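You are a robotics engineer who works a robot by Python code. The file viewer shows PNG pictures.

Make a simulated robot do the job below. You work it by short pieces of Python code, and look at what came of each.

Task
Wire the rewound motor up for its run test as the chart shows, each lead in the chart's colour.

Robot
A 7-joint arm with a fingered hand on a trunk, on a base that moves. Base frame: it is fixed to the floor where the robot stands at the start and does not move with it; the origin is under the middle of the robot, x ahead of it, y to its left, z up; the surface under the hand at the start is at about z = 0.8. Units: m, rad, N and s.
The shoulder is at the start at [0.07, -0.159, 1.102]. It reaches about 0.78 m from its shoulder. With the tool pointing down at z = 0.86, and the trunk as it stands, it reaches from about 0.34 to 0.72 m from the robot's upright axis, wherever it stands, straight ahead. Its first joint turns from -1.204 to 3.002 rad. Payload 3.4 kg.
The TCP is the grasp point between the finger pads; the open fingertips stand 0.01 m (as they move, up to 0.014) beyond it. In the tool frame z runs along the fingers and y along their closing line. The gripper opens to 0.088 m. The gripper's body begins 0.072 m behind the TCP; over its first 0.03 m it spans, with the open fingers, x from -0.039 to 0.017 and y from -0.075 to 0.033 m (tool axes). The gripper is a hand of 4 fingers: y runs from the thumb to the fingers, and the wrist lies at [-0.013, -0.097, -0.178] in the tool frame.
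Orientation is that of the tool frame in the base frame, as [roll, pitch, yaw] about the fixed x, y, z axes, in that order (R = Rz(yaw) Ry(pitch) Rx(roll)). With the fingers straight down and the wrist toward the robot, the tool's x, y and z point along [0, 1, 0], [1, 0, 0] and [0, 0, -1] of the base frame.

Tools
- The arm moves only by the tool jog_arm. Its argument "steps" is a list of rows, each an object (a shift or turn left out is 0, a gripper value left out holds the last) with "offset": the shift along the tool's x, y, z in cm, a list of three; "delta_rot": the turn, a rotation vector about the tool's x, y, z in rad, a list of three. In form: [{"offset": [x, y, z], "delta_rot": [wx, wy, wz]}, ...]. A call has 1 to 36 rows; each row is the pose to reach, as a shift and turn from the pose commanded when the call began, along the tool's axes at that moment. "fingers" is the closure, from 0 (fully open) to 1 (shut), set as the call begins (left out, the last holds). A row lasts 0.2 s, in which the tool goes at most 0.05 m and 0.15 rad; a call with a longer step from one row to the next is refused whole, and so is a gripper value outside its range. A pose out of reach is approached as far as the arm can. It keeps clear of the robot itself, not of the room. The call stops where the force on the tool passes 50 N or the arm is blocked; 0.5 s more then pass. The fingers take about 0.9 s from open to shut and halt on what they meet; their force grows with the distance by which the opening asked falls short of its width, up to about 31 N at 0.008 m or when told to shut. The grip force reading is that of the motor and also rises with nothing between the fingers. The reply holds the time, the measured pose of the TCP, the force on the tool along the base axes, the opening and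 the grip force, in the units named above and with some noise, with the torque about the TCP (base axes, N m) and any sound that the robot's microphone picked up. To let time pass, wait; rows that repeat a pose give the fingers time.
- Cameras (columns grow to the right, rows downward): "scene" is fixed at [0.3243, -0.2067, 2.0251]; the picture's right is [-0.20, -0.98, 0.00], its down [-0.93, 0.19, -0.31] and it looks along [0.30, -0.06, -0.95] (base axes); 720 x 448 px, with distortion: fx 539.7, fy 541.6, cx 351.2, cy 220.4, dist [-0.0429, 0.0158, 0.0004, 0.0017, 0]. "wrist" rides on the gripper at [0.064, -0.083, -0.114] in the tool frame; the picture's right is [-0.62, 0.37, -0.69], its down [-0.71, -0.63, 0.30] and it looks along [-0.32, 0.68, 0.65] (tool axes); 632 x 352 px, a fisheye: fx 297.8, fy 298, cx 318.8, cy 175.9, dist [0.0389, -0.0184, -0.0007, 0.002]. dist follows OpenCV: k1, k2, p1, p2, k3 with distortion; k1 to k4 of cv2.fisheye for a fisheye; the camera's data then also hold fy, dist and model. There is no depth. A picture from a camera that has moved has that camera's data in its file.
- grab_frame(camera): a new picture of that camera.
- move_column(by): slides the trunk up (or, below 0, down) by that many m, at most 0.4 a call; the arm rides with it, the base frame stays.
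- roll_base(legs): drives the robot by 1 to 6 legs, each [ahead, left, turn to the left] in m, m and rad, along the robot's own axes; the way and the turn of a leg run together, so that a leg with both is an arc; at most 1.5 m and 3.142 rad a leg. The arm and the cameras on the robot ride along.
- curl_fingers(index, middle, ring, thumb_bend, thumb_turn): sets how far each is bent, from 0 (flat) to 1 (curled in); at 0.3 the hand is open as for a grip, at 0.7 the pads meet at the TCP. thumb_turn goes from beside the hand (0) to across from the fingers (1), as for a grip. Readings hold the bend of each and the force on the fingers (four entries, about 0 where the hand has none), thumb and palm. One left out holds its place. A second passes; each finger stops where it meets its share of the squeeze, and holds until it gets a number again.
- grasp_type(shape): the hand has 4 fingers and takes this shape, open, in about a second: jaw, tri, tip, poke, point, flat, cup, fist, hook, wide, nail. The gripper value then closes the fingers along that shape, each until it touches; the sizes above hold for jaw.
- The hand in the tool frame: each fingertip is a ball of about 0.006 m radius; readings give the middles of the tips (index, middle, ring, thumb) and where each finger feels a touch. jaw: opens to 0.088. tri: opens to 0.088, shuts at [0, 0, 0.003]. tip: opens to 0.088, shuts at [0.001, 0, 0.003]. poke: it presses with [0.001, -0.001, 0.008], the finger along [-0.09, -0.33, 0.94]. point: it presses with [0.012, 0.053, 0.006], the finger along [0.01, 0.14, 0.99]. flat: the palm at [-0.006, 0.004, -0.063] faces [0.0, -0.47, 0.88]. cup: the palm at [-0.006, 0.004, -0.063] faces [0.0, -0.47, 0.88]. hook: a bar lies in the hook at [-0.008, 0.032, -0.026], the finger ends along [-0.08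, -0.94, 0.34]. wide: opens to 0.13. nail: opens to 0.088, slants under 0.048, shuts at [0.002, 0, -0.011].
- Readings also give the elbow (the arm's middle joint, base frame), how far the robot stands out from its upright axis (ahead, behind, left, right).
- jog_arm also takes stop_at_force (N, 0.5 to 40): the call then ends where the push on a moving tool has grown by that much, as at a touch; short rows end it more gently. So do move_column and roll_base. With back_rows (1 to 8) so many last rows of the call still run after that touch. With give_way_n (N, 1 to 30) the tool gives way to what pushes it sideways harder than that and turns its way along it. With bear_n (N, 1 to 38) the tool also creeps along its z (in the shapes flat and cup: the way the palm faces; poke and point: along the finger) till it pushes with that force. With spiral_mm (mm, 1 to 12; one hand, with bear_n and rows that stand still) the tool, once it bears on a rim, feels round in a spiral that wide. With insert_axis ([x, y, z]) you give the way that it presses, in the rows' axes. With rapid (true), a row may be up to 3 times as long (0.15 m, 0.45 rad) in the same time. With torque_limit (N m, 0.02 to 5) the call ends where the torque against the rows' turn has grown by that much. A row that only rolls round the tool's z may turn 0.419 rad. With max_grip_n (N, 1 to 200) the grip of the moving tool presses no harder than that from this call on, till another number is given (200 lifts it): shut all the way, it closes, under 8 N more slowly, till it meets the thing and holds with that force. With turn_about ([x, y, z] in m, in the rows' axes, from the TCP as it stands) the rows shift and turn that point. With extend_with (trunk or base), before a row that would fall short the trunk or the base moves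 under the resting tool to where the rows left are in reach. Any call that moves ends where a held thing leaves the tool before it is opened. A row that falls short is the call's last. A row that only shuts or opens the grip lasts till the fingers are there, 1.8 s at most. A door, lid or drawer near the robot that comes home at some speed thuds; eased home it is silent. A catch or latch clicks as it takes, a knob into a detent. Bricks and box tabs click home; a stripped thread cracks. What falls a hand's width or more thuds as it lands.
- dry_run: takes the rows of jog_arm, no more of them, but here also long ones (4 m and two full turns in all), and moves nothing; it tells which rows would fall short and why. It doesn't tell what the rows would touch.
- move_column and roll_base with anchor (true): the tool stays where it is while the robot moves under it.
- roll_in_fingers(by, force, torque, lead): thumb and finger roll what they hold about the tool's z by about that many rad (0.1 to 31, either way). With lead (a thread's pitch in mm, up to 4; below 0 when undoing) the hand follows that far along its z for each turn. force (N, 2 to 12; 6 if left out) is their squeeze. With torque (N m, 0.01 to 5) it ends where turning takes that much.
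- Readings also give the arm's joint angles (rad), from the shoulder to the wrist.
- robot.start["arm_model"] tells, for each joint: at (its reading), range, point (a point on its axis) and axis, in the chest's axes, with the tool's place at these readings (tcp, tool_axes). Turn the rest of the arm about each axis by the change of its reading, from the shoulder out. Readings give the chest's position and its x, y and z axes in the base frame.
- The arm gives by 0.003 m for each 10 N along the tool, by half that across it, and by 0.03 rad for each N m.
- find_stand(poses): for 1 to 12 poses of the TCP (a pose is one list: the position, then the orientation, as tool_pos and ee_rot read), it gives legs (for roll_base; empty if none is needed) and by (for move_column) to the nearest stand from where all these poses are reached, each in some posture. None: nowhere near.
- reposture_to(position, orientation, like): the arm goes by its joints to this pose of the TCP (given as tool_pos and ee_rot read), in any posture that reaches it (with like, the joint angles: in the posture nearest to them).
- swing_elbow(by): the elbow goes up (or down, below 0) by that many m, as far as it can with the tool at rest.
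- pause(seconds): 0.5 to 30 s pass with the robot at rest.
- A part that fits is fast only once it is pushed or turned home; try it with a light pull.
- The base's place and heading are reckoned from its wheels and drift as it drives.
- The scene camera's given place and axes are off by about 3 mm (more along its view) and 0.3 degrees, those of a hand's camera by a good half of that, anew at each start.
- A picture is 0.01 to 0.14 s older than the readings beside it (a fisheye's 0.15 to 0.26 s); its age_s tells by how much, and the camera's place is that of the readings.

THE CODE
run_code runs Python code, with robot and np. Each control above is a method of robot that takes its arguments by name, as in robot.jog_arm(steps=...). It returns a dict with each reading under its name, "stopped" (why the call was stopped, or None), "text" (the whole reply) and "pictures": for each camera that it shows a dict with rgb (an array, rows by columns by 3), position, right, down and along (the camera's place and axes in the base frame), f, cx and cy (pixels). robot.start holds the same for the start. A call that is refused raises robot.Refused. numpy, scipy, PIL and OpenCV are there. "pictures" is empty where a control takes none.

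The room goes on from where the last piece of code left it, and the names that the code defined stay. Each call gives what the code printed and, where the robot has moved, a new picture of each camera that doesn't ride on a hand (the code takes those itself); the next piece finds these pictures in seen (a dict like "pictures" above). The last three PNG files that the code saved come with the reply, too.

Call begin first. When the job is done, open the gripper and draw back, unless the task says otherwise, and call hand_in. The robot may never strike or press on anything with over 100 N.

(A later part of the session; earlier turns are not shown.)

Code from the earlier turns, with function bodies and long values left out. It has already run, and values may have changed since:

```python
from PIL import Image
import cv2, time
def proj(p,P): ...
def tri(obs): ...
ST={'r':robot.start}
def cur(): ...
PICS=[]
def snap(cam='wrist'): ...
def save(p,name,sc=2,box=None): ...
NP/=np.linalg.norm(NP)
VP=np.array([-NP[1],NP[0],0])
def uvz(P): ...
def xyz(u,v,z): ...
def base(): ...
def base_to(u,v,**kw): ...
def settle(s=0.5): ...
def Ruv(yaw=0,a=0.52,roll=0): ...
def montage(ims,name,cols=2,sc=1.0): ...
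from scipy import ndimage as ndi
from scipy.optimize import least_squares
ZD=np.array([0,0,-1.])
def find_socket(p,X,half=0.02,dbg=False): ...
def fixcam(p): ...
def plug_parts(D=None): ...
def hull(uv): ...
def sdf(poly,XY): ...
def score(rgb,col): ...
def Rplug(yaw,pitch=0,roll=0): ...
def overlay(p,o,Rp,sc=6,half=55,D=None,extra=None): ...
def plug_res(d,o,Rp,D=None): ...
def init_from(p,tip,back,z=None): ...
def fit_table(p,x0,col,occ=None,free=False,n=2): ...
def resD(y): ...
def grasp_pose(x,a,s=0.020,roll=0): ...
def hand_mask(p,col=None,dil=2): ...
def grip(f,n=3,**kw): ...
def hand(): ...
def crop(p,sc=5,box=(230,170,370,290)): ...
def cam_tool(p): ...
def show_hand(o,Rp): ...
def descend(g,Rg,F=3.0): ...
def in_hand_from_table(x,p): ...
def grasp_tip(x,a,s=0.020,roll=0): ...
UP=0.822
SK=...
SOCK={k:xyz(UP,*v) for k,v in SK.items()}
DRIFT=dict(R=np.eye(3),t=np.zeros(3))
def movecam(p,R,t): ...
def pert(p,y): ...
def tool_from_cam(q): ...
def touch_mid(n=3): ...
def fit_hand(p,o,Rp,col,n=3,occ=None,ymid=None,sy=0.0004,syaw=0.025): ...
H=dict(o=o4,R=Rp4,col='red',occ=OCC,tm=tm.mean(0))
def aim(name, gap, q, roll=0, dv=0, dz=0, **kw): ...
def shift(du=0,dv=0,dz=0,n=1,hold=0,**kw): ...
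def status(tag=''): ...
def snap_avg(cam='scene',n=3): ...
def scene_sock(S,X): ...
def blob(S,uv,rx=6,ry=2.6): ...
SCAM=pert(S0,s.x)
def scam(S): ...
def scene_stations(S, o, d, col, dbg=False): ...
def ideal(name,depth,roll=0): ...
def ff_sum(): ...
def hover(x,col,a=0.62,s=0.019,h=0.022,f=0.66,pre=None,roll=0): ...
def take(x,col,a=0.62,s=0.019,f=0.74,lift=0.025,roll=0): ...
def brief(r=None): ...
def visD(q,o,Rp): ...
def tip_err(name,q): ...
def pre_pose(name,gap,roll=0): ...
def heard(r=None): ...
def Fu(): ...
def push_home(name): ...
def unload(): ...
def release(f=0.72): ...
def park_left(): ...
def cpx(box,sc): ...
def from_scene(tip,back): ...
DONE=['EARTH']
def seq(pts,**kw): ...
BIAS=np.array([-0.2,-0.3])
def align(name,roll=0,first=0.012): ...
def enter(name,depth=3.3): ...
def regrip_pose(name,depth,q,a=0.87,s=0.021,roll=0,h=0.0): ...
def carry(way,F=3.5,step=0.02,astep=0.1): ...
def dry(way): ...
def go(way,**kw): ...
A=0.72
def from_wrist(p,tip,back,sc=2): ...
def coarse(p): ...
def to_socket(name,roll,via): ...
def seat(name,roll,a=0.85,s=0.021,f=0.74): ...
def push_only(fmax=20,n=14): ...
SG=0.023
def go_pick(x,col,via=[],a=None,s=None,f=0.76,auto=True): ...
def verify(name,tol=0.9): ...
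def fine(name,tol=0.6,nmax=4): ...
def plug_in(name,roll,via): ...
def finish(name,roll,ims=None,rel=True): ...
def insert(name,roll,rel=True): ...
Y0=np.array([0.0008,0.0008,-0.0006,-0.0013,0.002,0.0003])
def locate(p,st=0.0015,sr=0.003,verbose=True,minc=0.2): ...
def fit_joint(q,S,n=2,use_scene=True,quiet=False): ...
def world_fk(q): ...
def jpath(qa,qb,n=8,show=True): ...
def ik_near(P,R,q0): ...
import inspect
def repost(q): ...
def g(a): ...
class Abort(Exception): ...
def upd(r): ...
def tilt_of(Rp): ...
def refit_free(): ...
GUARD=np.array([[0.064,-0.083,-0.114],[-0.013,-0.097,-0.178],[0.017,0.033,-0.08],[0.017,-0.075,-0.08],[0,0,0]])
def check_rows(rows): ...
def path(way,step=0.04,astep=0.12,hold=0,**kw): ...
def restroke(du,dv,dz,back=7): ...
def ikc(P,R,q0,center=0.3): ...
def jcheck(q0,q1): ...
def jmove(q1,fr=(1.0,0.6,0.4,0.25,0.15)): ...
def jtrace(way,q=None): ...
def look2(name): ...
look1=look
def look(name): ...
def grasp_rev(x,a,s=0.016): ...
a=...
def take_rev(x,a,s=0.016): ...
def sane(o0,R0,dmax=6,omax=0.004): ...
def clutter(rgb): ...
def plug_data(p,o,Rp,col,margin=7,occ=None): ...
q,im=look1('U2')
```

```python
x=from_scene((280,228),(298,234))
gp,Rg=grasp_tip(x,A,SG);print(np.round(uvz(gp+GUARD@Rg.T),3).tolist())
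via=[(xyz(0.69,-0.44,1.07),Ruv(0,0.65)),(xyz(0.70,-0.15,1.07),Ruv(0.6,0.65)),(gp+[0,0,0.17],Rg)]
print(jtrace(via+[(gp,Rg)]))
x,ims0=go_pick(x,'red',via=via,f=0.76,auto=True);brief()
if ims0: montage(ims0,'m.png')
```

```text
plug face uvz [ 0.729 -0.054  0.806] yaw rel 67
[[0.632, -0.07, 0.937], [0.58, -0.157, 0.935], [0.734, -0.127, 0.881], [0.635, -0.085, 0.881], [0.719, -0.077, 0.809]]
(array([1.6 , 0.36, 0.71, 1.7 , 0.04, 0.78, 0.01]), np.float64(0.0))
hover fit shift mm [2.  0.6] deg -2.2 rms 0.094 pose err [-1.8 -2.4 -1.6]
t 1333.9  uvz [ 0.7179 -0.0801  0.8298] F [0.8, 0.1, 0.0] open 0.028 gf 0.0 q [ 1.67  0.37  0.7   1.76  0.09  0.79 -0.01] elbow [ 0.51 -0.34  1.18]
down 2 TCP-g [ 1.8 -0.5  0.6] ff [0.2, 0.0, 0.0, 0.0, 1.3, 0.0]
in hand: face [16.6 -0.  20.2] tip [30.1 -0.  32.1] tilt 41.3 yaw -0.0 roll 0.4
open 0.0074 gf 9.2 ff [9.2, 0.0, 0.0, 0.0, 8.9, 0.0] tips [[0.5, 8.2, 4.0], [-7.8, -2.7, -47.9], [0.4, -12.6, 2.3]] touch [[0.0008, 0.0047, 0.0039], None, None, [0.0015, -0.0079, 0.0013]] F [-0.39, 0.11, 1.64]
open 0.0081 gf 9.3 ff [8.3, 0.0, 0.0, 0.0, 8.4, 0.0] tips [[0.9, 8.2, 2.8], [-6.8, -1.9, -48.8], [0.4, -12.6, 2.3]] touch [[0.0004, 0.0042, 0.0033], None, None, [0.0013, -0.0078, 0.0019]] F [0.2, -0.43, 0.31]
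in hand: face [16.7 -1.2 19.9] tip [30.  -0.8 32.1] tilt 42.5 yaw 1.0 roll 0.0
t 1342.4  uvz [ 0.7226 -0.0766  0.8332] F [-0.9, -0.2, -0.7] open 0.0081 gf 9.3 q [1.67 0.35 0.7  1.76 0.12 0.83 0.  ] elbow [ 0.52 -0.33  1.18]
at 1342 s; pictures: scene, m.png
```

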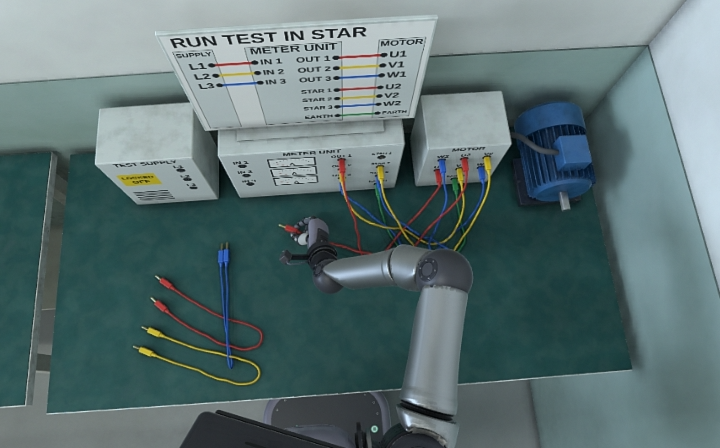

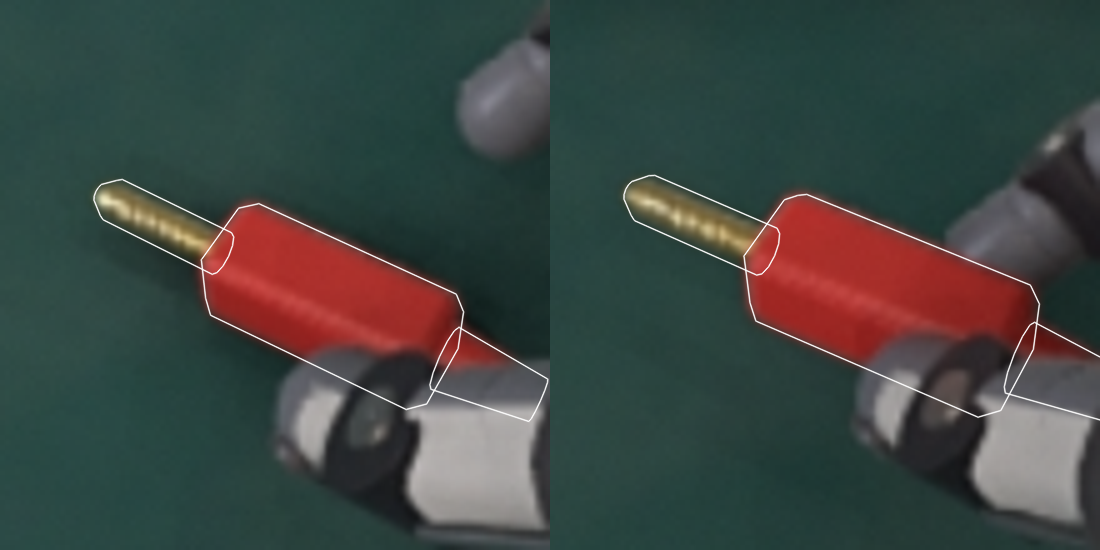

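```python
via=[(xyz(0.68,-0.10,0.95),Ruv(1.0,A)),(xyz(0.68,-0.20,1.02),Ruv(0.45,A)),(xyz(0.70,-0.275,1.01),Ruv(0,A,-0.05))]
ims=to_socket('STAR1',-0.05,via);montage(ims,'a.png');brief()
```

```text
TCP [ 728.7 -277.6 1000.4] F [ 0.2  0.5 -0.7] ff 8.4 8.3 tips [[0.9, 8.2, 2.8], [0.4, -12.6, 2.3]]  
in hand: face [17.4 -1.2 19.2] tip [31.4 -0.9 30.6] tilt 39.2 yaw 0.9 roll -0.0
t 1349.6  uvz [ 0.748  -0.2768  0.9878] F [-0.1, -0.8, -0.2] open 0.0081 gf 9.0 q [2.08 0.49 0.74 1.86 1.05 1.46 0.04] elbow [ 0.48 -0.37  1.28]
locate ['STAR1'] dt [ 0.   0.1 -0.1] dr [0.1 0.  0.1] rms px 0.0
  scene [(106, -2.49), (120, -0.25)] used 1 in hand: face [17.7 -1.7 18.6] tip [31.8 -1.5 29.8] tilt 38.4 yaw 0.4 roll -0.2
  tip rel STAR1 (u,v,z) mm [-30.    1.5  -0.2] yaw,pitch deg [0.8 1. ]
locate ['STAR1'] dt [-0.2  0.3 -0.4] dr [0.3 0.2 0. ] rms px 0.0
  scene [(53, -2.15), (109, -0.42)] used 1 in hand: face [17.6 -1.4 19.3] tip [31.6 -1.4 30.6] tilt 39.1 yaw 0.1 roll 0.1
  tip rel STAR1 (u,v,z) mm [-13.4   1.3  -0.4] yaw,pitch deg [ 0.6 -0.9]
no sockets
  scene [(24, 0.07), (108, -0.29)] used 2 in hand: face [18.6 -2.7 17.2] tip [33.2 -3.1 27.6] tilt 35.6 yaw -1.4 roll -0.5
no sockets seen
Traceback (most recent call last):
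  File "code48", line 23, in align
    ims.append(fine(name)); return ims
               ~~~~^^^^^^
  File "code80", line 6, in fine
    q,im=look(name); e=H['err']; lat=e[1:]-BIAS
         ~~~~^^^^^^
  File "code142", line 4, in look
    try: return look1(name)
                ~~~~~^^^^^^
  File "code109", line 52, in look
    if not ob: raise Abort('no sockets seen')
               ^^^^^^^^^^^^^^^^^^^^^^^^^^^^^^
Abort: no sockets seen
at 1354 s; pictures: scene, f.png
```

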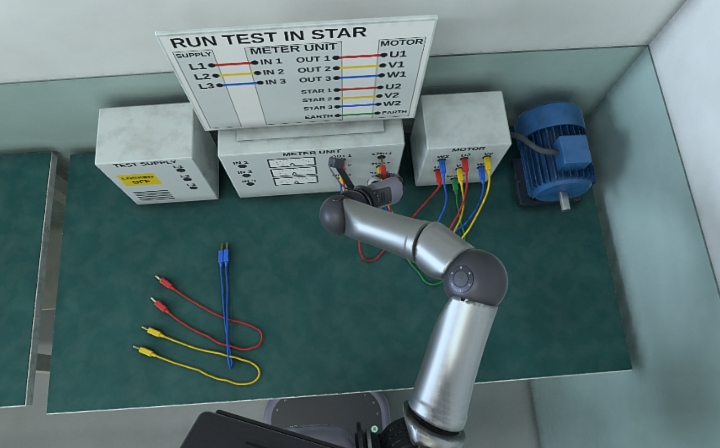

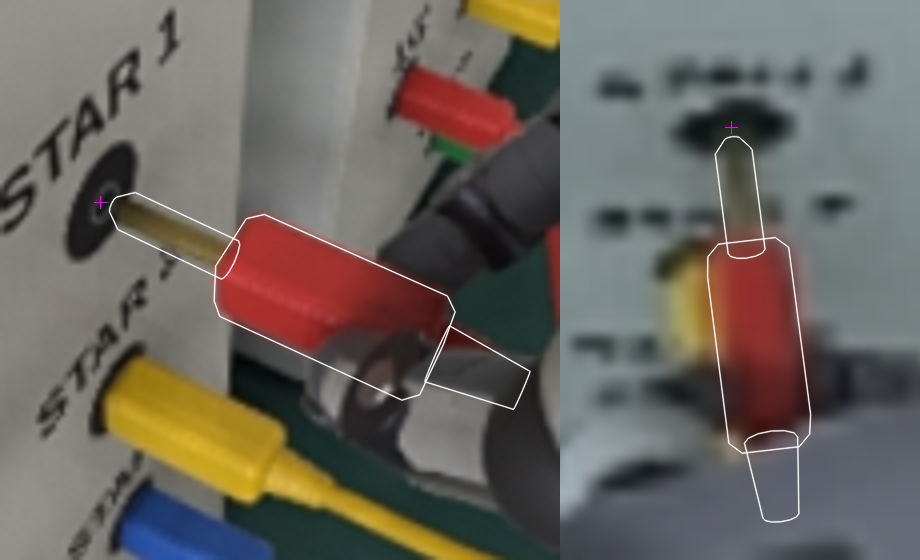

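```python
find_socket0=find_socket if 'find_socket0' not in globals() else find_socket0
def rim_socket(p,X,R0=0.0089):
    uv=proj(p,X)
    if not(20<uv[0]<612 and 20<uv[1]<332): return None
    gr=p['rgb'].astype(float).mean(2); sat=p['rgb'].max(2).astype(float)-p['rgb'].min(2)
    c=np.zeros(2); an=np.arange(72)*np.pi/36; dirs=np.c_[np.cos(an),np.sin(an)]; rr=np.arange(0.005,0.0135,0.0001)
    for it in range(3):
        pts=c+dirs[:,None,:]*rr[None,:,None]; U=proj(p,X-pts[...,:1]*VP+pts[...,1:]*ZD)
        pr=ndi.map_coordinates(gr,[U[...,1],U[...,0]],order=1); sp=ndi.map_coordinates(sat,[U[...,1],U[...,0]],order=1)
        hi=np.percentile(pr[:,-15:],70); lo=np.median(pr[:,:15]); E=[]
        if hi-lo<20: return None
        for k in range(72):
            i=np.argmax(pr[k]>(hi+lo)/2)
            if i<3 or sp[k].max()>28 or pr[k,min(i+18,len(rr)-1)]<lo+0.8*(hi-lo): continue
            f=((hi+lo)/2-pr[k,i-1])/(pr[k,i]-pr[k,i-1]); E.append(c+dirs[k]*(rr[i-1]+f*0.0001))
        if len(E)<34: return None
        E=np.array(E); s=least_squares(lambda y:np.r_[(np.linalg.norm(E-y[:2],axis=1)-y[2])/0.0002,(y[2]-R0)/0.0002],np.r_[c,R0],x_scale=0.001,loss='soft_l1'); c=s.x[:2]
    if np.median(np.abs(s.fun))>1.2: return None
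    Y=X-VP*c[0]+ZD*c[1]; return proj(p,Y),Y,s.x[2]
def find_socket(p,X,half=0.02,dbg=False):
    f=find_socket0(p,X,half)
    if f and 0.008<f[2]<0.0098: return f
    return rim_socket(p,X)
for p in [p for p in PICS[-22:] if p['model']=='fisheye']:
    q=pert(fixcam(p),Y0); a=find_socket0(q,SOCK['STAR1'],0.016); b=rim_socket(q,SOCK['STAR1'])
    print(p['id'],a and (np.round(uvz(a[1])*1000,2),round(a[2]*1000,2)),b and (np.round(uvz(b[1])*1000,2),round(b[2]*1000,2)))
```

```text
1014 None None
1015 None None
1016 None None
1017 None None
1018 None None
1019 (array([ 822.  , -274.99,  984.77]), np.float64(8.97)) (array([ 822.  , -274.98,  984.77]), np.float64(9.0))
1020 (array([ 822.  , -274.98,  984.72]), np.float64(8.97)) (array([ 822.  , -274.97,  984.72]), np.float64(9.0))
1021 (array([ 822.  , -275.17,  985.09]), np.float64(8.94)) (array([ 822.  , -275.17,  985.07]), np.float64(8.97))
1022 (array([ 822.  , -275.17,  985.09]), np.float64(8.94)) (array([ 822.  , -275.17,  985.07]), np.float64(8.97))
1026 (array([ 822.  , -275.06,  985.82]), np.float64(9.0)) (array([ 822.  , -275.06,  985.81]), np.float64(9.05))
1027 (array([ 822.  , -275.05,  985.82]), np.float64(9.01)) (array([ 822.  , -275.06,  985.81]), np.float64(9.05))
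1031 (array([ 822.  , -275.57,  984.42]), np.float64(9.06)) (array([ 822.  , -275.46,  984.57]), np.float64(9.02))
1032 (array([ 822.  , -275.57,  984.42]), np.float64(9.06)) (array([ 822.  , -275.46,  984.58]), np.float64(9.02))
at 1354 s; pictures: none, as the robot has not moved
```

```python
q,im=look('STAR1')
if np.linalg.norm(H['err'][1:]-BIAS)>0.7: im=fine('STAR1')
good=verify('STAR1');print(good)
if good:
    ok,im1=enter('STAR1');save(im1,'a.png',1.5)
```

```text
locate ['STAR1'] dt [ 0.2  0.2 -0. ] dr [ 0.1 -0.1  0.1] rms px 0.0
  scene [(24, 0.07), (109, -0.25)] used 2 in hand: face [18.4 -2.5 17.4] tip [33.  -2.9 28. ] tilt 36.0 yaw -1.1 roll -0.5
  tip rel STAR1 (u,v,z) mm [-2.4  0.2  0.8] yaw,pitch deg [1.5 1.8]
locate ['STAR1'] dt [ 0.2  0.3 -0.1] dr [ 0.2 -0.1  0.1] rms px 0.0
  scene [(20, 0.05), (105, -0.28)] used 2 in hand: face [18.3 -1.8 17.8] tip [32.4 -1.7 28.9] tilt 38.1 yaw 0.5 roll -0.2
  tip rel STAR1 (u,v,z) mm [-3.2 -1.  -1. ] yaw,pitch deg [-0.2 -0.2]
locate ['STAR1'] dt [ 0.3 -0.1  0.2] dr [-0.1 -0.2  0.1] rms px 0.0
  scene [(24, 0.04), (108, -0.28)] used 2 in hand: face [18.2 -1.7 18.1] tip [32.2 -1.4 29.3] tilt 38.5 yaw 0.7 roll -0.2
  tip rel STAR1 (u,v,z) mm [-3.3  0.1 -0.2] yaw,pitch deg [-0.5 -0.6]
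locate ['STAR1'] dt [ 0.3 -0.1  0.2] dr [-0.1 -0.2  0.1] rms px 0.0
  scene [(24, 0.04), (109, -0.25)] used 2 in hand: face [18.2 -1.7 18. ] tip [32.3 -1.5 29.2] tilt 38.3 yaw 0.7 roll -0.2
  tip rel STAR1 (u,v,z) mm [-3.3  0.2 -0.1] yaw,pitch deg [-0.4 -0.4]
True
enter TCP [ 780.5 -277.4  989.5] F [-0.3 -0.4 -0.1] ff 7.8 7.8 tips [[0.9, 8.2, 2.8], [0.4, -12.6, 2.3]]  
locate ['STAR1'] dt [ 0.4 -0.1  0.2] dr [-0.1 -0.3  0.2] rms px 0.0
  scene [(19, 0.08), (106, -0.25)] used 2 in hand: face [18.5 -1.6 18.1] tip [33.1 -1.7 28.6] tilt 35.5 yaw -0.3 roll -0.3
  tip rel STAR1 (u,v,z) mm [3.1 0.1 0.9] yaw,pitch deg [0.7 2.4]
IN
at 1360 s; pictures: scene, a.png
```

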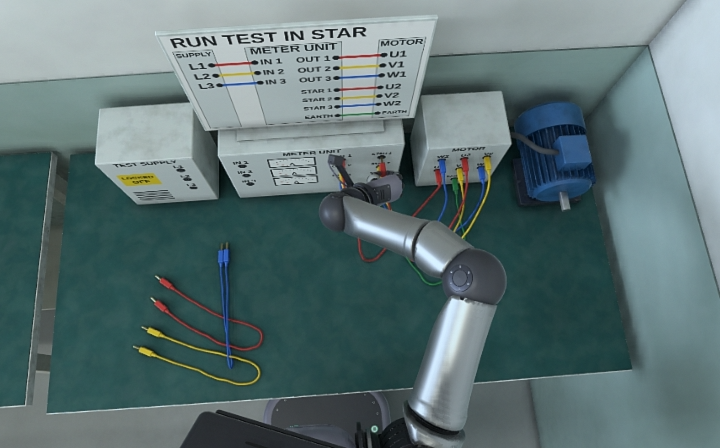

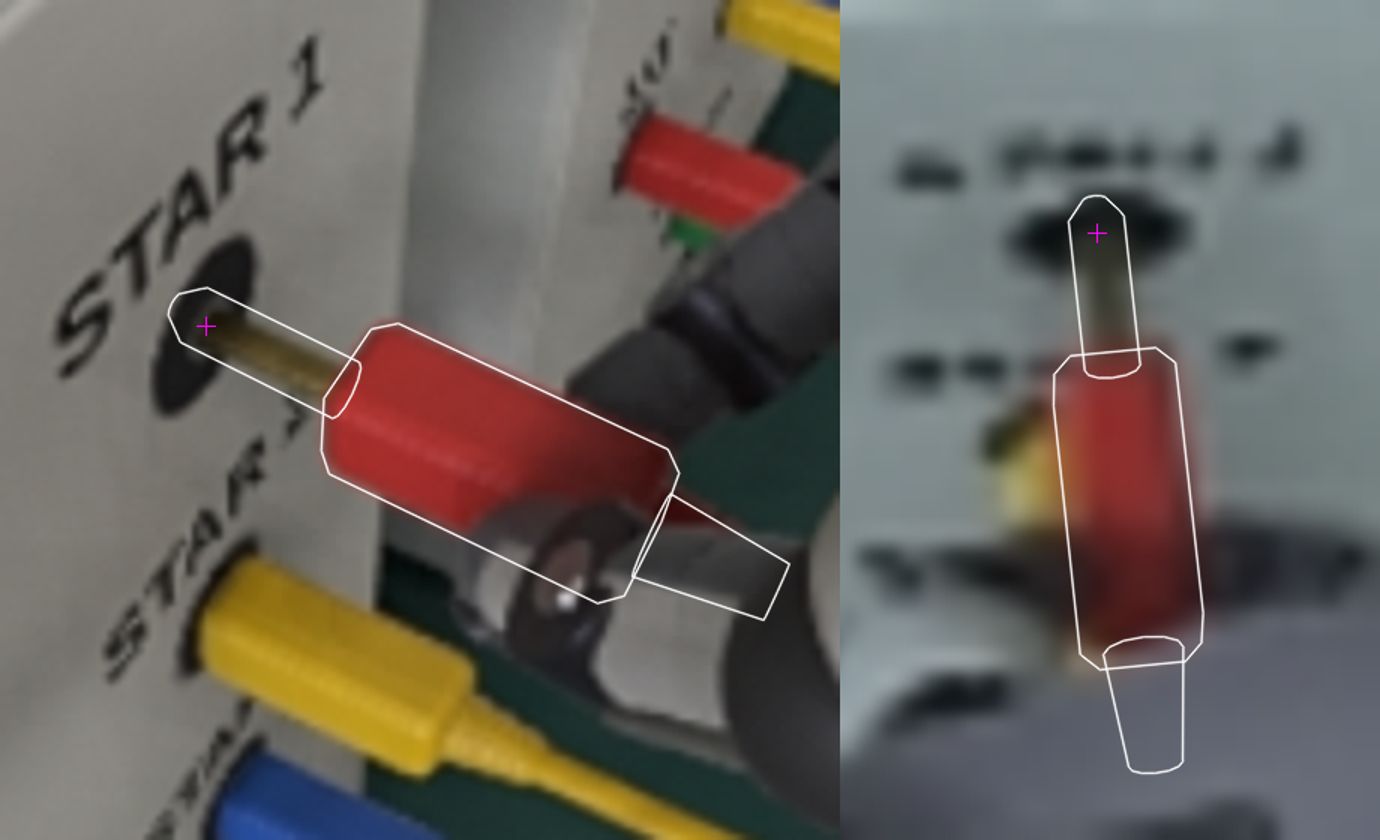

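```python
H['ang']=np.radians([0.3,1.0])
print(finish('STAR1',-0.05,[im1]),DONE);brief()
```

```text
mid TCP [ 788.3 -276.9  990. ] F [-4.2 -0.9 -0.6] ff 19.0 18.5 tips [[0.9, 8.2, 2.8], [-0.4, -10.0, 2.6]]  
at catch TCP [ 791.2 -276.5  989.8] F [-6.7 -0.3 -0.2] ff 19.1 19.1 tips [[0.9, 8.2, 2.8], [0.6, -10.3, 2.9]]  
unloaded TCP [ 789.8 -277.8  990.1] F [-0.4  0.4 -0.9] ff 7.6 8.1 tips [[1.3, 7.1, 4.2], [1.3, -10.9, 1.7]]  
locate ['STAR1'] dt [-0.2  0.6 -0.5] dr [0.5 0.2 0. ] rms px 0.0
locate ['STAR1'] dt [ 0.3 -0.2  0.3] dr [-0.2 -0.2  0.1] rms px 0.0
regrip off [ 0.7 -0.  -0.7]
open 0.0067 gf 22.3 ff [20.7, 0.0, 0.0, 0.0, 20.2, 0.0] tips [[0.3, 8.3, 2.5], [-6.3, -2.0, -49.7], [-0.8, -9.5, 2.2]] touch [[0.0012, 0.005, 0.0032], None, None, [0.0004, -0.0063, 0.0011]] F [-0.1, -0.65, 0.2]
  push 0 [-2.4 -0.3 -0.5] 790.5  [ 0.03  0.04 -0.05] [0.3, -0.8]
  push 1 [-4.5 -0.  -0.2] 791.9  [ 0.01 -0.02 -0.04] [0.3, -0.8]
  push 2 [-6.6 -0.3  0.3] 793.2  [ 0.01 -0.01 -0.07] [0.3, -1.2]
  push 3 [-9.6 -0.3  0.7] 794.2  [-0.02  0.04 -0.02] [0.3, -1.2]
  push 4 [-10.5   0.3   0.1] 795.2  [ 0.01  0.02 -0.05] [0.3, -1.7]
  push 5 [-9.   0.1 -0.1] 798.0 heard: snap [ 0.    0.02 -0.04] [0.3, -0.5]
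  push 6 [-9.5 -0.3 -0.2] 799.2  [ 0.   -0.03  0.01] [0.3, -0.5]
  push 7 [-11.9  -0.4   0.2] 799.5  [-0.01  0.03 -0.07] [0.3, -0.5]
unloaded TCP [ 798.  -275.6  986.8] F [-0.7  0.   0.7] ff 20.6 20.7 tips [[0.3, 8.3, 2.5], [2.3, -10.4, 1.9]]  
True ['EARTH', 'MEARTH', 'W1', 'OUT3', 'OUT2', 'V1', 'U1', 'OUT1', 'W2', 'STAR3', 'STAR2', 'V2', 'U2', 'STAR1']
t 1384.9  uvz [ 0.749  -0.2766  1.0463] F [-0.2, 0.1, -0.6] open 0.0262 gf 0.0 q [2.2  0.52 0.75 1.95 0.99 1.52 0.13] elbow [ 0.46 -0.38  1.3 ]
at 1385 s; pictures: scene, m.png
```

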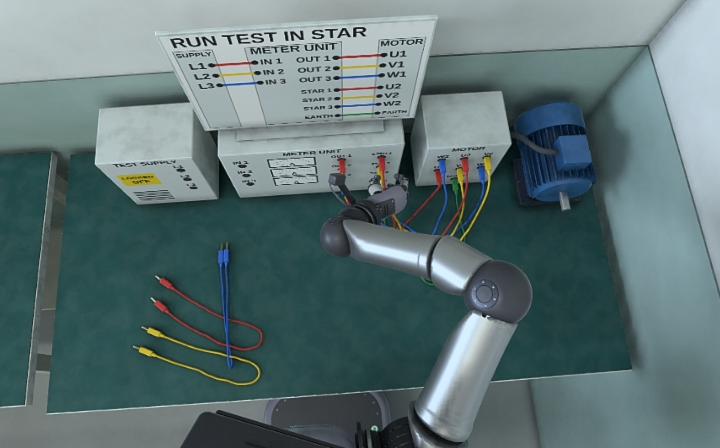

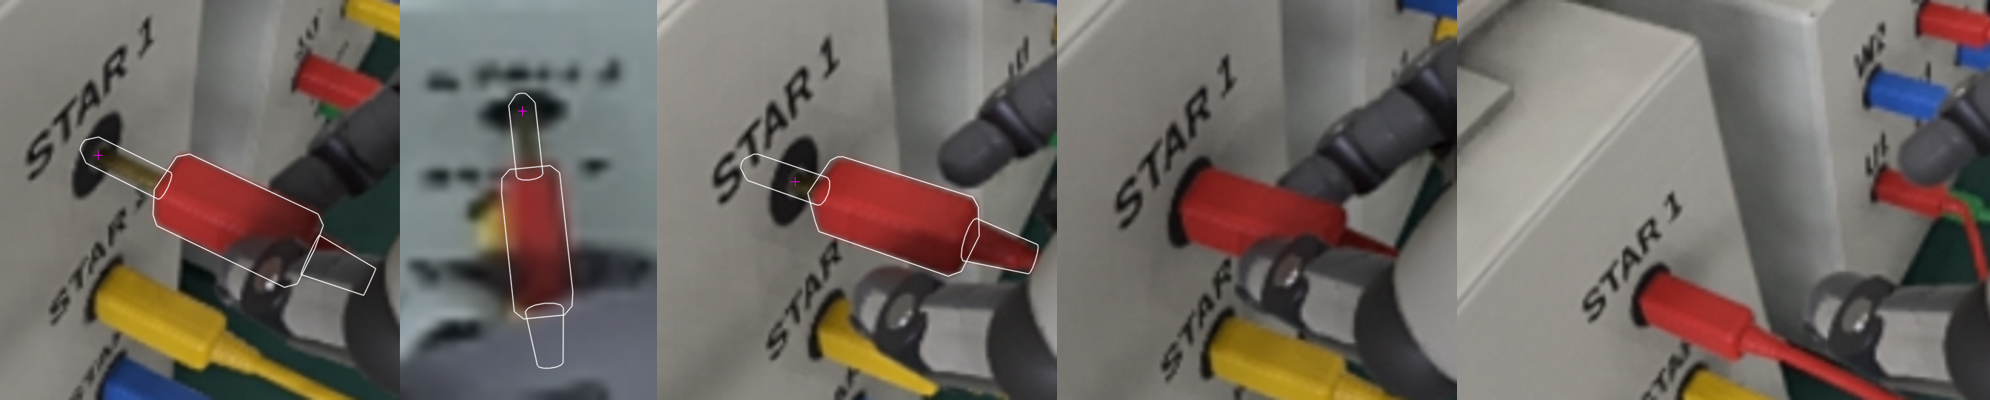

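```python
NEW={'L1':(0.1495,0.985),'L2':(0.1495,0.935),'L3':(0.1495,0.885),'IN1':(0.02,0.985),'IN2':(0.02,0.935),'IN3':(0.02,0.885)}
poses=[(xyz(0.70,-0.22,1.08),Ruv(0.3,0.65)),(xyz(0.73,-0.05,0.98),Ruv(0.5,0.8)),(xyz(0.75,-0.04,0.90),Ruv(0.6,0.8)),(xyz(0.75,0.06,0.90),Ruv(0.9,0.8)),(xyz(0.74,0.09,0.96),Ruv(0.9,0.8)),(xyz(0.73,0.10,0.90),Ruv(1.2,0.8))]
print(dry(poses),jtrace(poses))
for P_,R_ in poses: print(np.round(uvz(P_+GUARD@R_.T),3).tolist())
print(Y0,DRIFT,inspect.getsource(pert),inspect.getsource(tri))
```

```text
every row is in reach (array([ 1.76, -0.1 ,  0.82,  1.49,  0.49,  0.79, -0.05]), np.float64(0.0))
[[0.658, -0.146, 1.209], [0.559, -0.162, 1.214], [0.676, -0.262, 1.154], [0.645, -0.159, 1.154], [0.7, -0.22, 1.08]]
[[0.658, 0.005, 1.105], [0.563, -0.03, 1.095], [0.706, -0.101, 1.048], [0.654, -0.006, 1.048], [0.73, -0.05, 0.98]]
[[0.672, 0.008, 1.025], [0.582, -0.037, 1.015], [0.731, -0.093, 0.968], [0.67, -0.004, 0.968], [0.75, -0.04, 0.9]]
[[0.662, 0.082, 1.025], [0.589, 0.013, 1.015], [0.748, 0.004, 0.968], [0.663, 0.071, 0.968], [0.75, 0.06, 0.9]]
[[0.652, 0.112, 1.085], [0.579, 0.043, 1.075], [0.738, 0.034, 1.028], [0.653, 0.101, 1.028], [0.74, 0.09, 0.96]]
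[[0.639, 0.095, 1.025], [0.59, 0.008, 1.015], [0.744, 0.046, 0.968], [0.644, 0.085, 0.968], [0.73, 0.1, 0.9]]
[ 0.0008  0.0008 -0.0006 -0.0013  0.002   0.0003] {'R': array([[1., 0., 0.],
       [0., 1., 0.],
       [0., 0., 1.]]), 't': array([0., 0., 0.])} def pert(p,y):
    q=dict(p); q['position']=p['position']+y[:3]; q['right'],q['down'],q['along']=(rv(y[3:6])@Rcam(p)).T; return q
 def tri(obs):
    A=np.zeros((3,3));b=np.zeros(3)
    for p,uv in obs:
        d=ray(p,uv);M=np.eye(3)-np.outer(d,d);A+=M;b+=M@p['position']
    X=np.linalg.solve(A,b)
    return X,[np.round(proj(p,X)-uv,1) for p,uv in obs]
at 1385 s; pictures: scene
```

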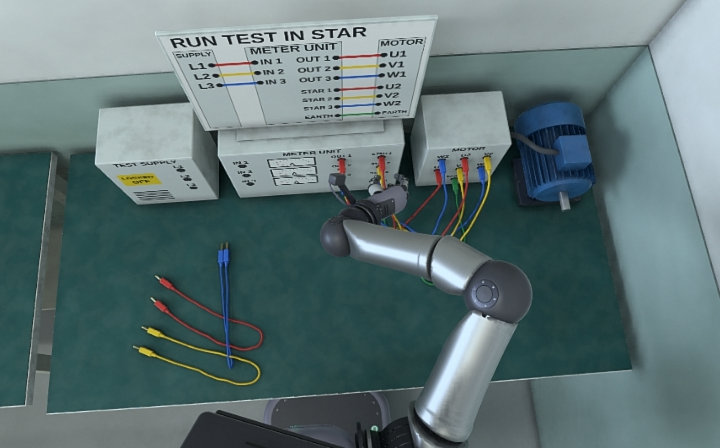

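```python
poses+=[(xyz(0.73,0.14,0.90),Ruv(1.4,0.8)),(xyz(0.72,0.13,0.97),Ruv(1.3,0.8))]
VW=[]
for i,(P_,R_) in enumerate(poses):
    if i==1: go([(xyz(0.71,-0.08,1.06),R_)],step=0.03)
    go([(P_,R_)],step=0.03,astep=0.1)
    if i>0: settle(0.8);VW.append(pert(fixcam(snap_avg('wrist',2)),Y0))
brief()
OB={}
for k,(v,z) in NEW.items():
    X=xyz(UP,v,z);ob=[]
    for q in VW:
        d=X-q['position']
        if d@NP/np.linalg.norm(d)<0.3: continue
        f=find_socket(q,X,0.02)
        if f: ob.append((q,f[0],f[1],f[2]))
    OB[k]=ob
    if len(ob)>1:
        Xt,rs=tri([(a[0],a[1]) for a in ob]);print(k,len(ob),'tri',np.round(uvz(Xt)*1000,1),'onplane',np.round(np.mean([uvz(a[2]) for a in ob],0)*1000,1),np.round(np.std([uvz(a[2]) for a in ob],0)*1000,1),'r',np.round([a[3]*1000 for a in ob],2))
montage([VW[1],VW[3],VW[5],VW[6]],'m.png',cols=2,sc=1.5)
```

```text
t 1402.3  uvz [0.7194 0.1305 0.968 ] F [-0.6, -1.0, 0.4] open 0.0262 gf 0.0 q [ 1.95 -0.12  0.87  1.54  0.66  0.69 -0.15] elbow [ 0.51 -0.2   1.25]
L1 4 tri [822.5 148.9 985.2] onplane [822.  148.8 985.3] [0.  0.5 0.3] r [8.97 8.94 8.77 8.92]
L2 6 tri [823.  149.4 934.9] onplane [822.  149.  935.7] [0.  0.7 0.5] r [8.75 8.95 8.94 8.93 8.94 8.94]
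L3 7 tri [824.1 149.7 884.1] onplane [822.  148.8 886.1] [0.  1.  0.6] r [8.9  8.61 8.88 8.84 8.85 8.89 8.81]
IN1 7 tri [823.8  19.5 984.3] onplane [822.   20.1 985. ] [0.  0.9 0.5] r [9.02 8.91 8.81 8.94 8.81 8.97 8.93]
IN2 6 tri [823.6  19.5 934.4] onplane [822.   20.  935.4] [0.  0.8 0.6] r [8.96 8.9  8.94 9.12 8.93 8.96]
IN3 3 tri [822.5  19.4 885.6] onplane [822.   19.6 886. ] [0.  0.6 1. ] r [8.88 8.84 8.9 ]
at 1402 s; pictures: scene, m.png
```

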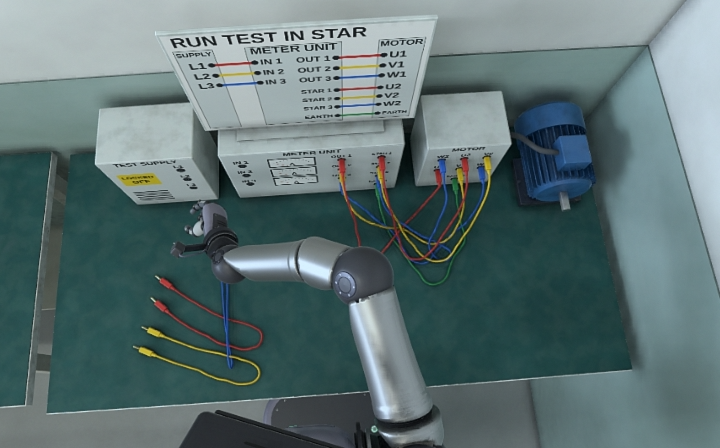

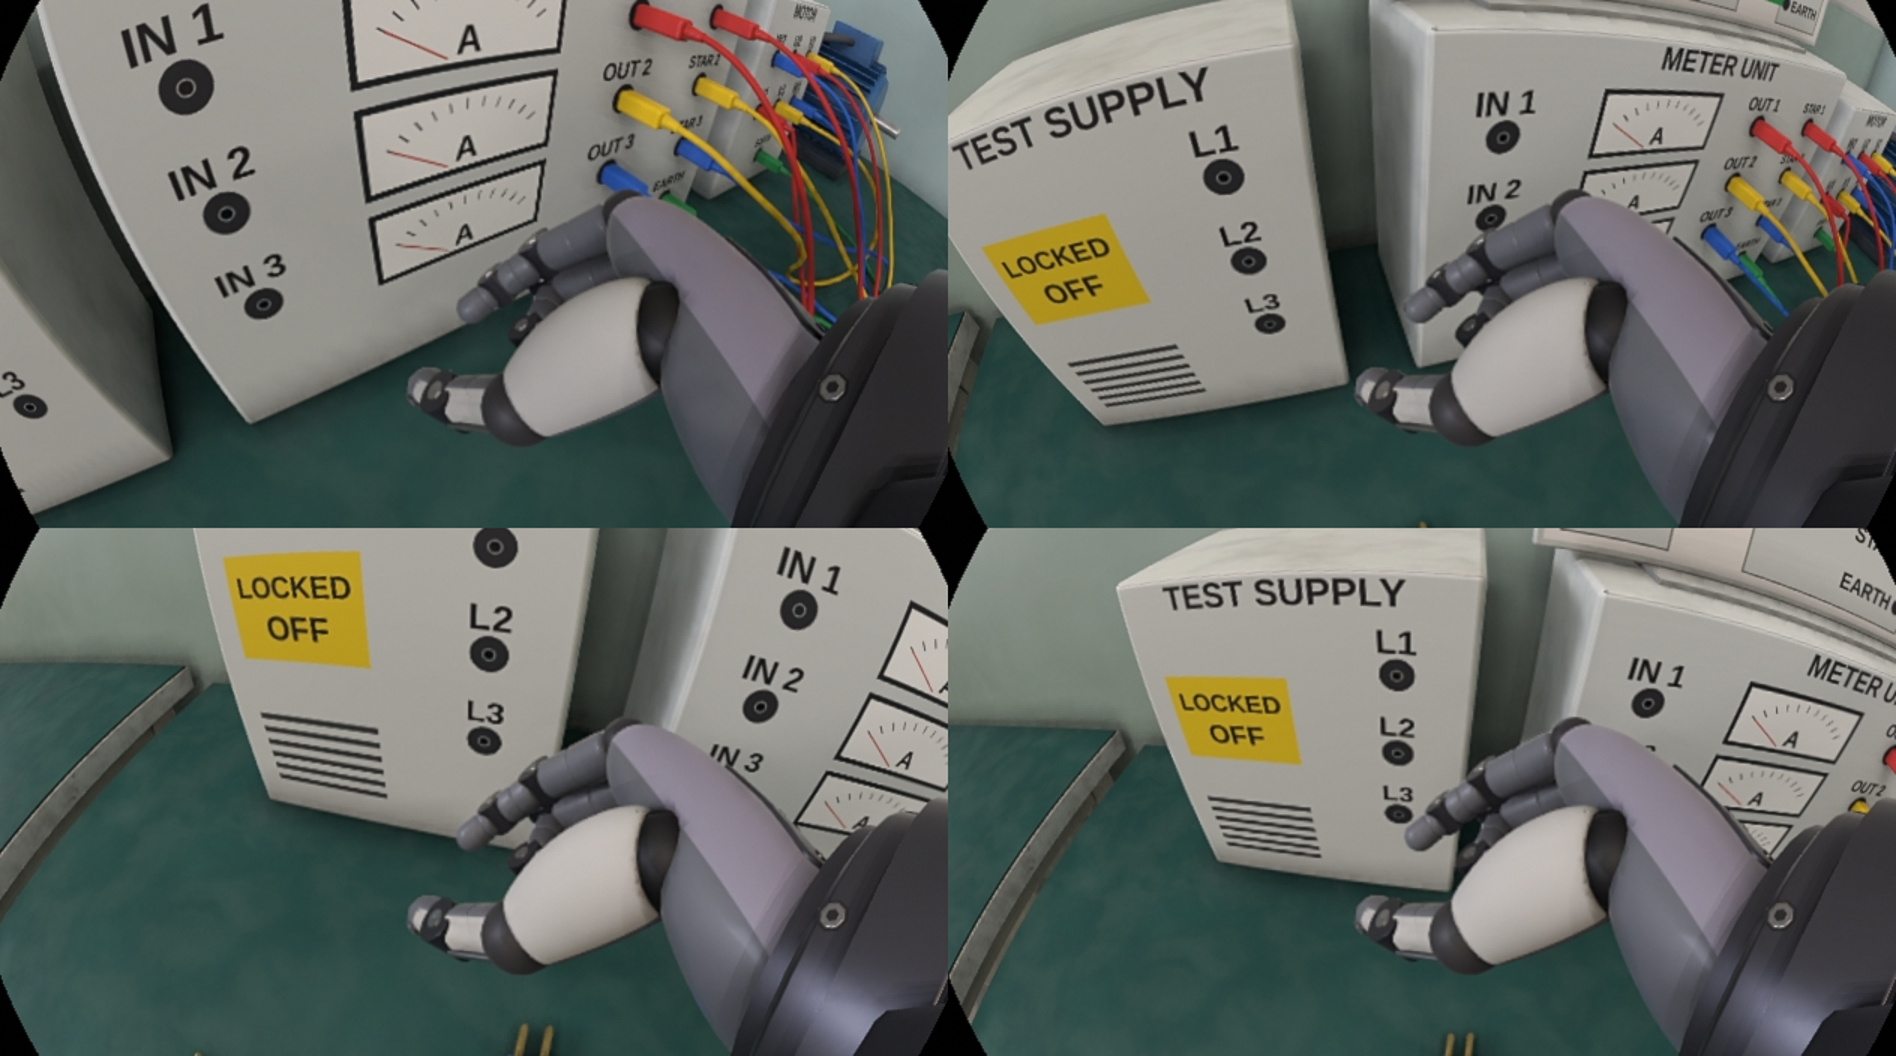

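```python
for k,(v,z) in NEW.items():
    v=0.1495 if k[0]=='L' else 0.020; SOCK[k]=xyz(UP,v,z); SK[k]=(v,z)
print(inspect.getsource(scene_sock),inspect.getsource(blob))
go([(xyz(0.68,0.05,1.05),Ruv(0.9,0.6)),(xyz(0.66,-0.15,1.08),Ruv(0.3,0.5))],step=0.03);brief()
S=snap_avg('scene',6)
im=np.array(Image.fromarray(S['rgb']).crop((165,150,265,200)).resize((1800,900),Image.BICUBIC))
for k in NEW:
    uv=(proj(SCAM,SOCK[k])-[165,150]+.5)*18-.5;cv2.drawMarker(im,(int(round(uv[0])),int(round(uv[1]))),(255,0,255),cv2.MARKER_CROSS,30,1)
save(im,'s.png',1)
```

```text
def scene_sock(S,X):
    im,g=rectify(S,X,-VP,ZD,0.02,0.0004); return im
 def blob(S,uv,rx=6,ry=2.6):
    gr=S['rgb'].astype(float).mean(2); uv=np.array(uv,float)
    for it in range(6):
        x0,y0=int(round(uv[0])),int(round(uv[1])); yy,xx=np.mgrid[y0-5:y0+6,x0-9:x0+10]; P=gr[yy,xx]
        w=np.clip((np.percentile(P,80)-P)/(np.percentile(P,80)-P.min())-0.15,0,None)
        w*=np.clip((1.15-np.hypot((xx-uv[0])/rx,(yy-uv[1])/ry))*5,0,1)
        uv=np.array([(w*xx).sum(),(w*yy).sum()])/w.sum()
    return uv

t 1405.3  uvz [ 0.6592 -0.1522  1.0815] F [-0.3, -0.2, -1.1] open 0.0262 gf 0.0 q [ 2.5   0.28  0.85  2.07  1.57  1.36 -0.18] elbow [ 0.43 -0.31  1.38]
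at 1405 s; pictures: scene, s.png
```

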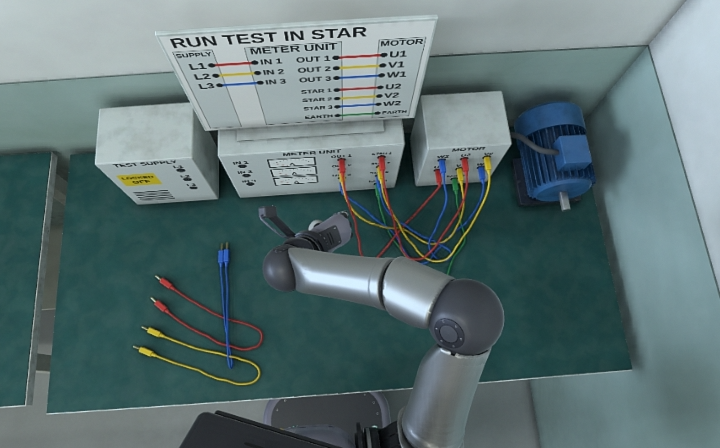

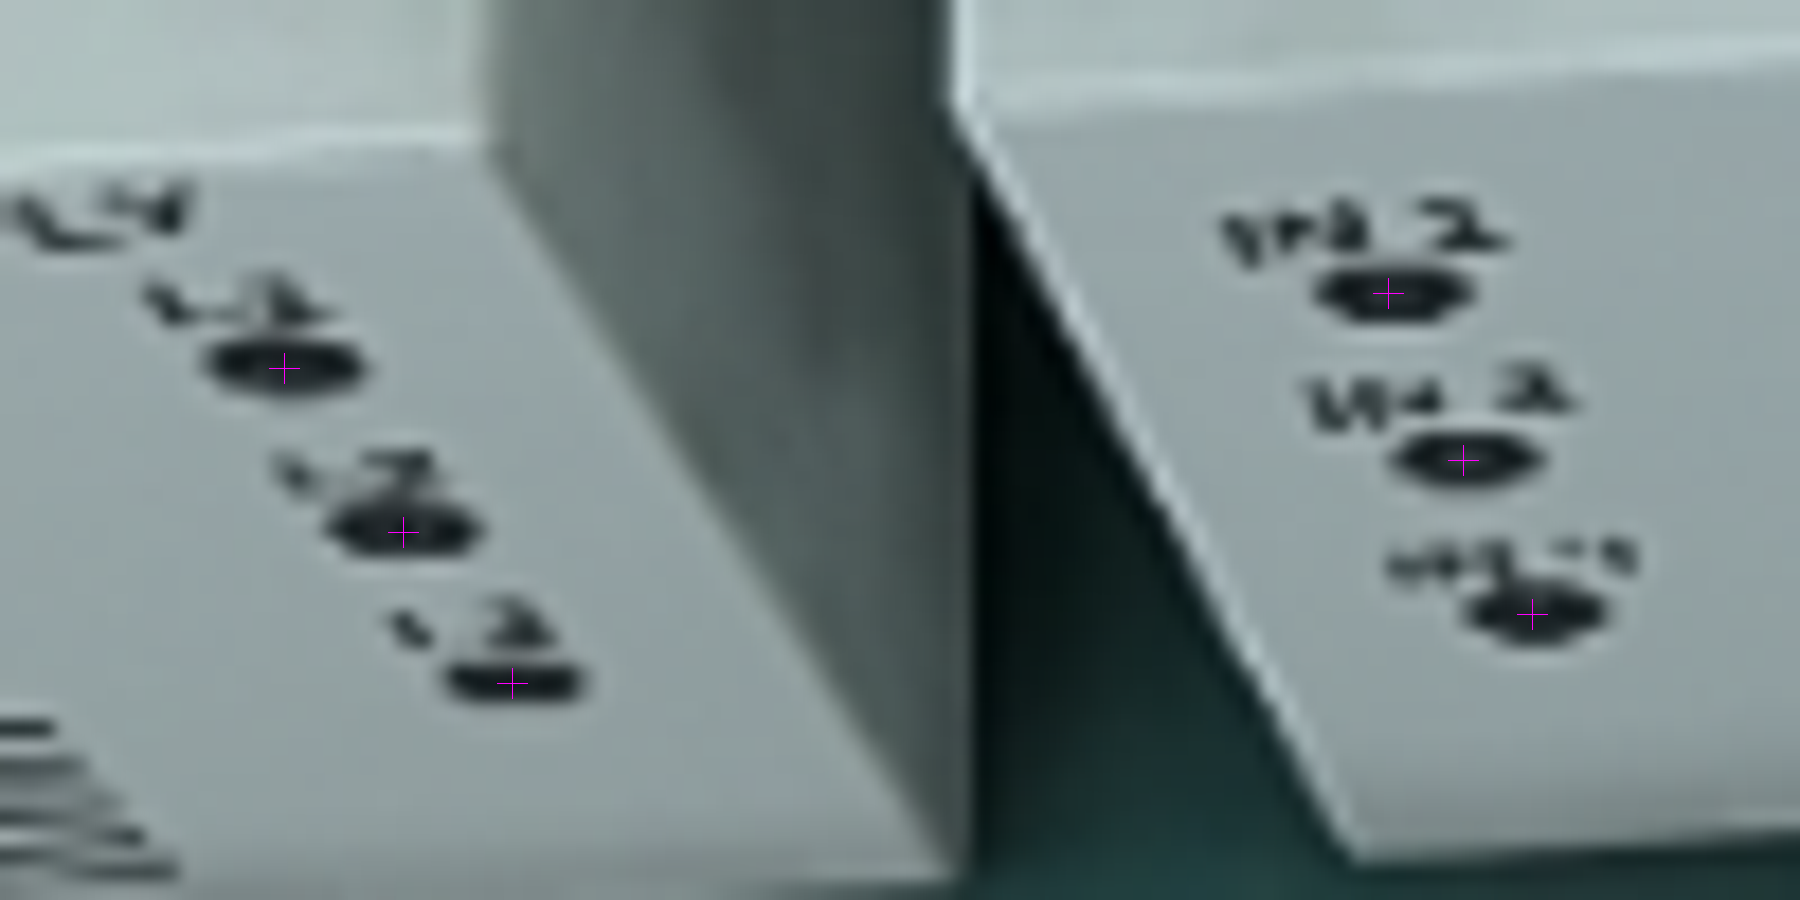

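```python
RS={k:blob(S,proj(SCAM,SOCK[k]))-proj(SCAM,SOCK[k]) for k in NEW}
print({k:np.round(v,2).tolist() for k,v in RS.items()})
print(base(),ST['r']['stands out'])
Sf=snap('scene');save(Sf,'s.png',4,(0,230,460,448))
```

```text
{'L1': [0.06, -0.42], 'L2': [-0.01, -0.42], 'L3': [0.17, -0.47], 'IN1': [0.26, -0.01], 'IN2': [0.18, -0.07], 'IN3': [0.06, -0.25]}
[ 0.1814 -0.0998 -0.13  ] [0.498, 0.25, 0.242, 0.283]
at 1405 s; pictures: s.png
```

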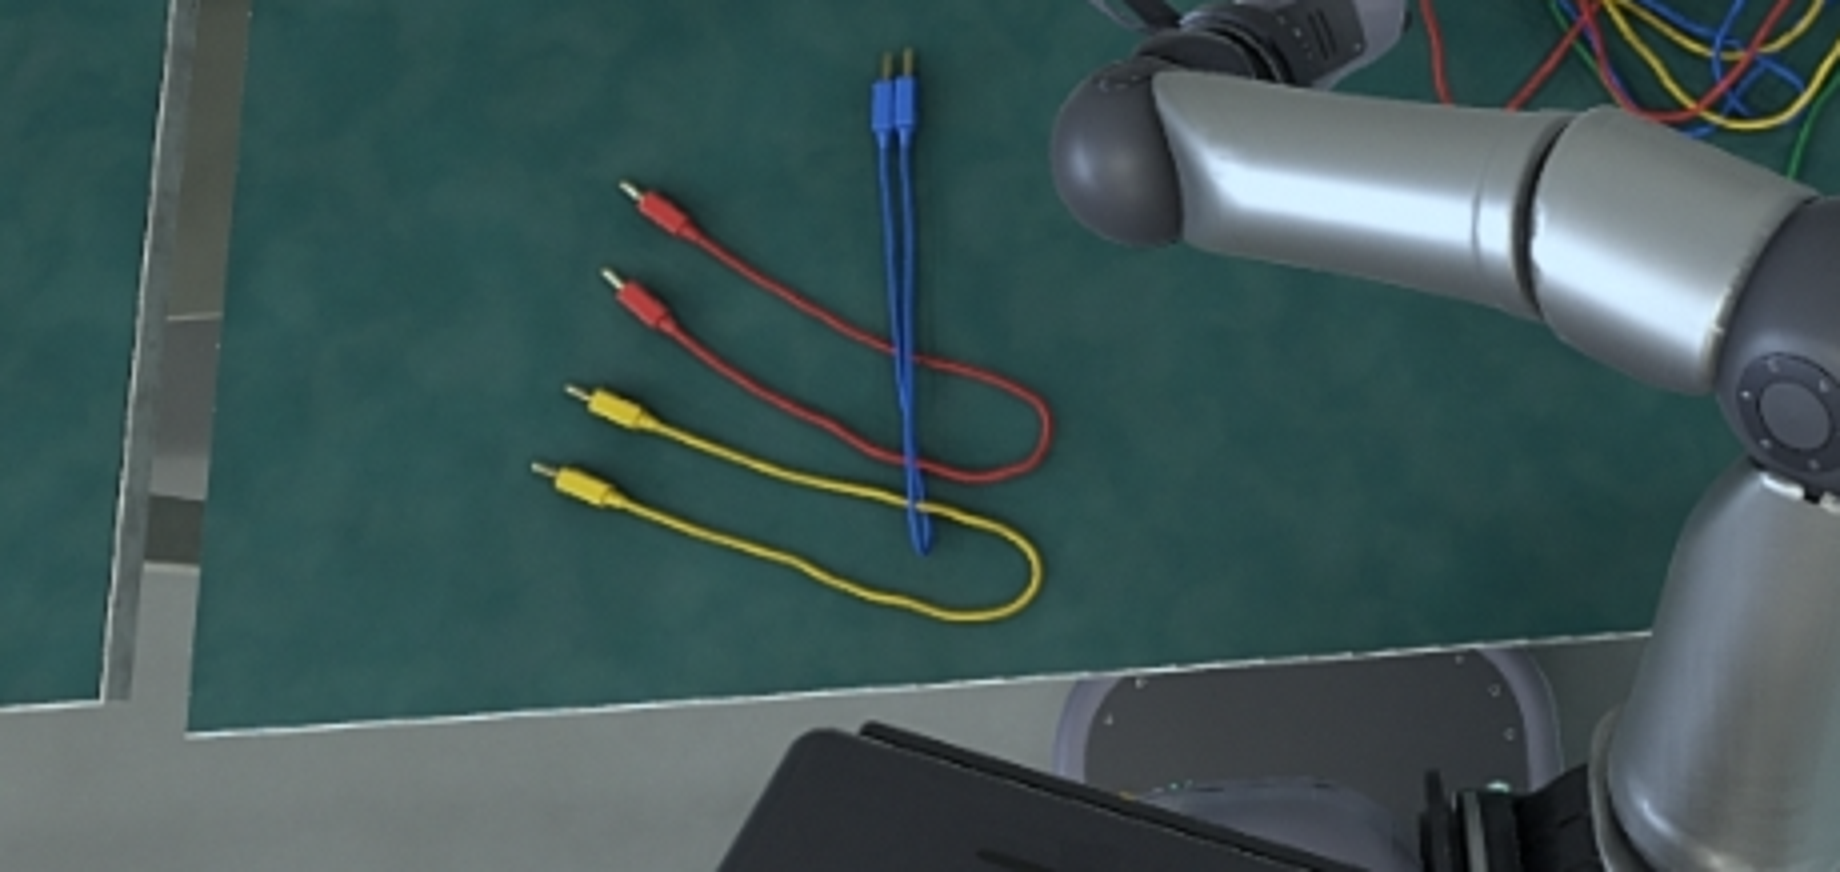

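```python
SCAM_R=SCAM; SCAM=dict(SCAM); SCAM['cx']=SCAM_R['cx']+0.12
r=base_to(0.12,-0.10);print(base(),r['stopped']);
r=base_to(0.12,0.10);print(base(),r['stopped']);brief()
```

```text
[ 0.1156 -0.0981 -0.127 ] None
[ 0.1187  0.1047 -0.131 ] None
t 1408.9  uvz [0.6008 0.0498 1.0816] F [0.3, 0.1, 0.4] open 0.0262 gf 0.0 q [ 2.5   0.28  0.85  2.07  1.57  1.36 -0.18] elbow [ 0.36 -0.11  1.38]
at 1409 s; pictures: scene
```

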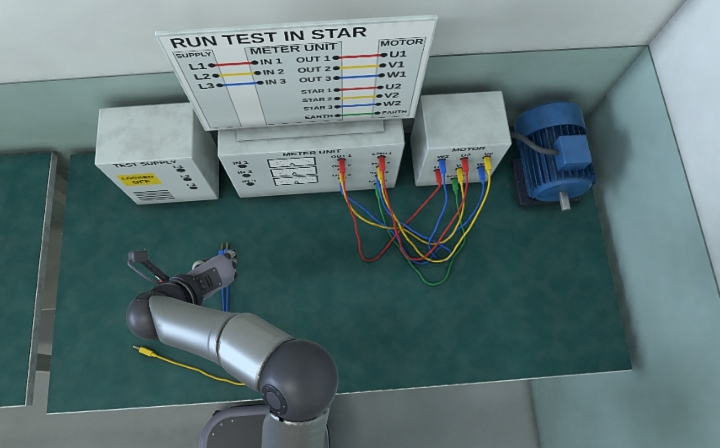

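```python
r=base_to(0.12,0.30);print(base(),r['stopped']);brief()
poses=[(xyz(0.70,0.13,0.98),Ruv(0.4,0.72)),(xyz(0.72,0.10,0.91),Ruv(0.5,0.72)),(xyz(0.72,0.02,0.93),Ruv(0.7,0.72)),(xyz(0.73,0.15,0.93),Ruv(0.1,0.72))]
print(dry(poses),jtrace(poses))
```

```text
[ 0.1202  0.3061 -0.133 ] None
t 1410.9  uvz [0.6012 0.2481 1.0821] F [0.0, 0.4, 1.5] open 0.0262 gf 0.1 q [ 2.5   0.28  0.85  2.07  1.57  1.36 -0.18] elbow [0.36 0.09 1.38]
every row is in reach (array([1.99, 0.26, 0.56, 1.64, 1.06, 1.16, 0.16]), np.float64(0.0))
at 1411 s; pictures: scene
```

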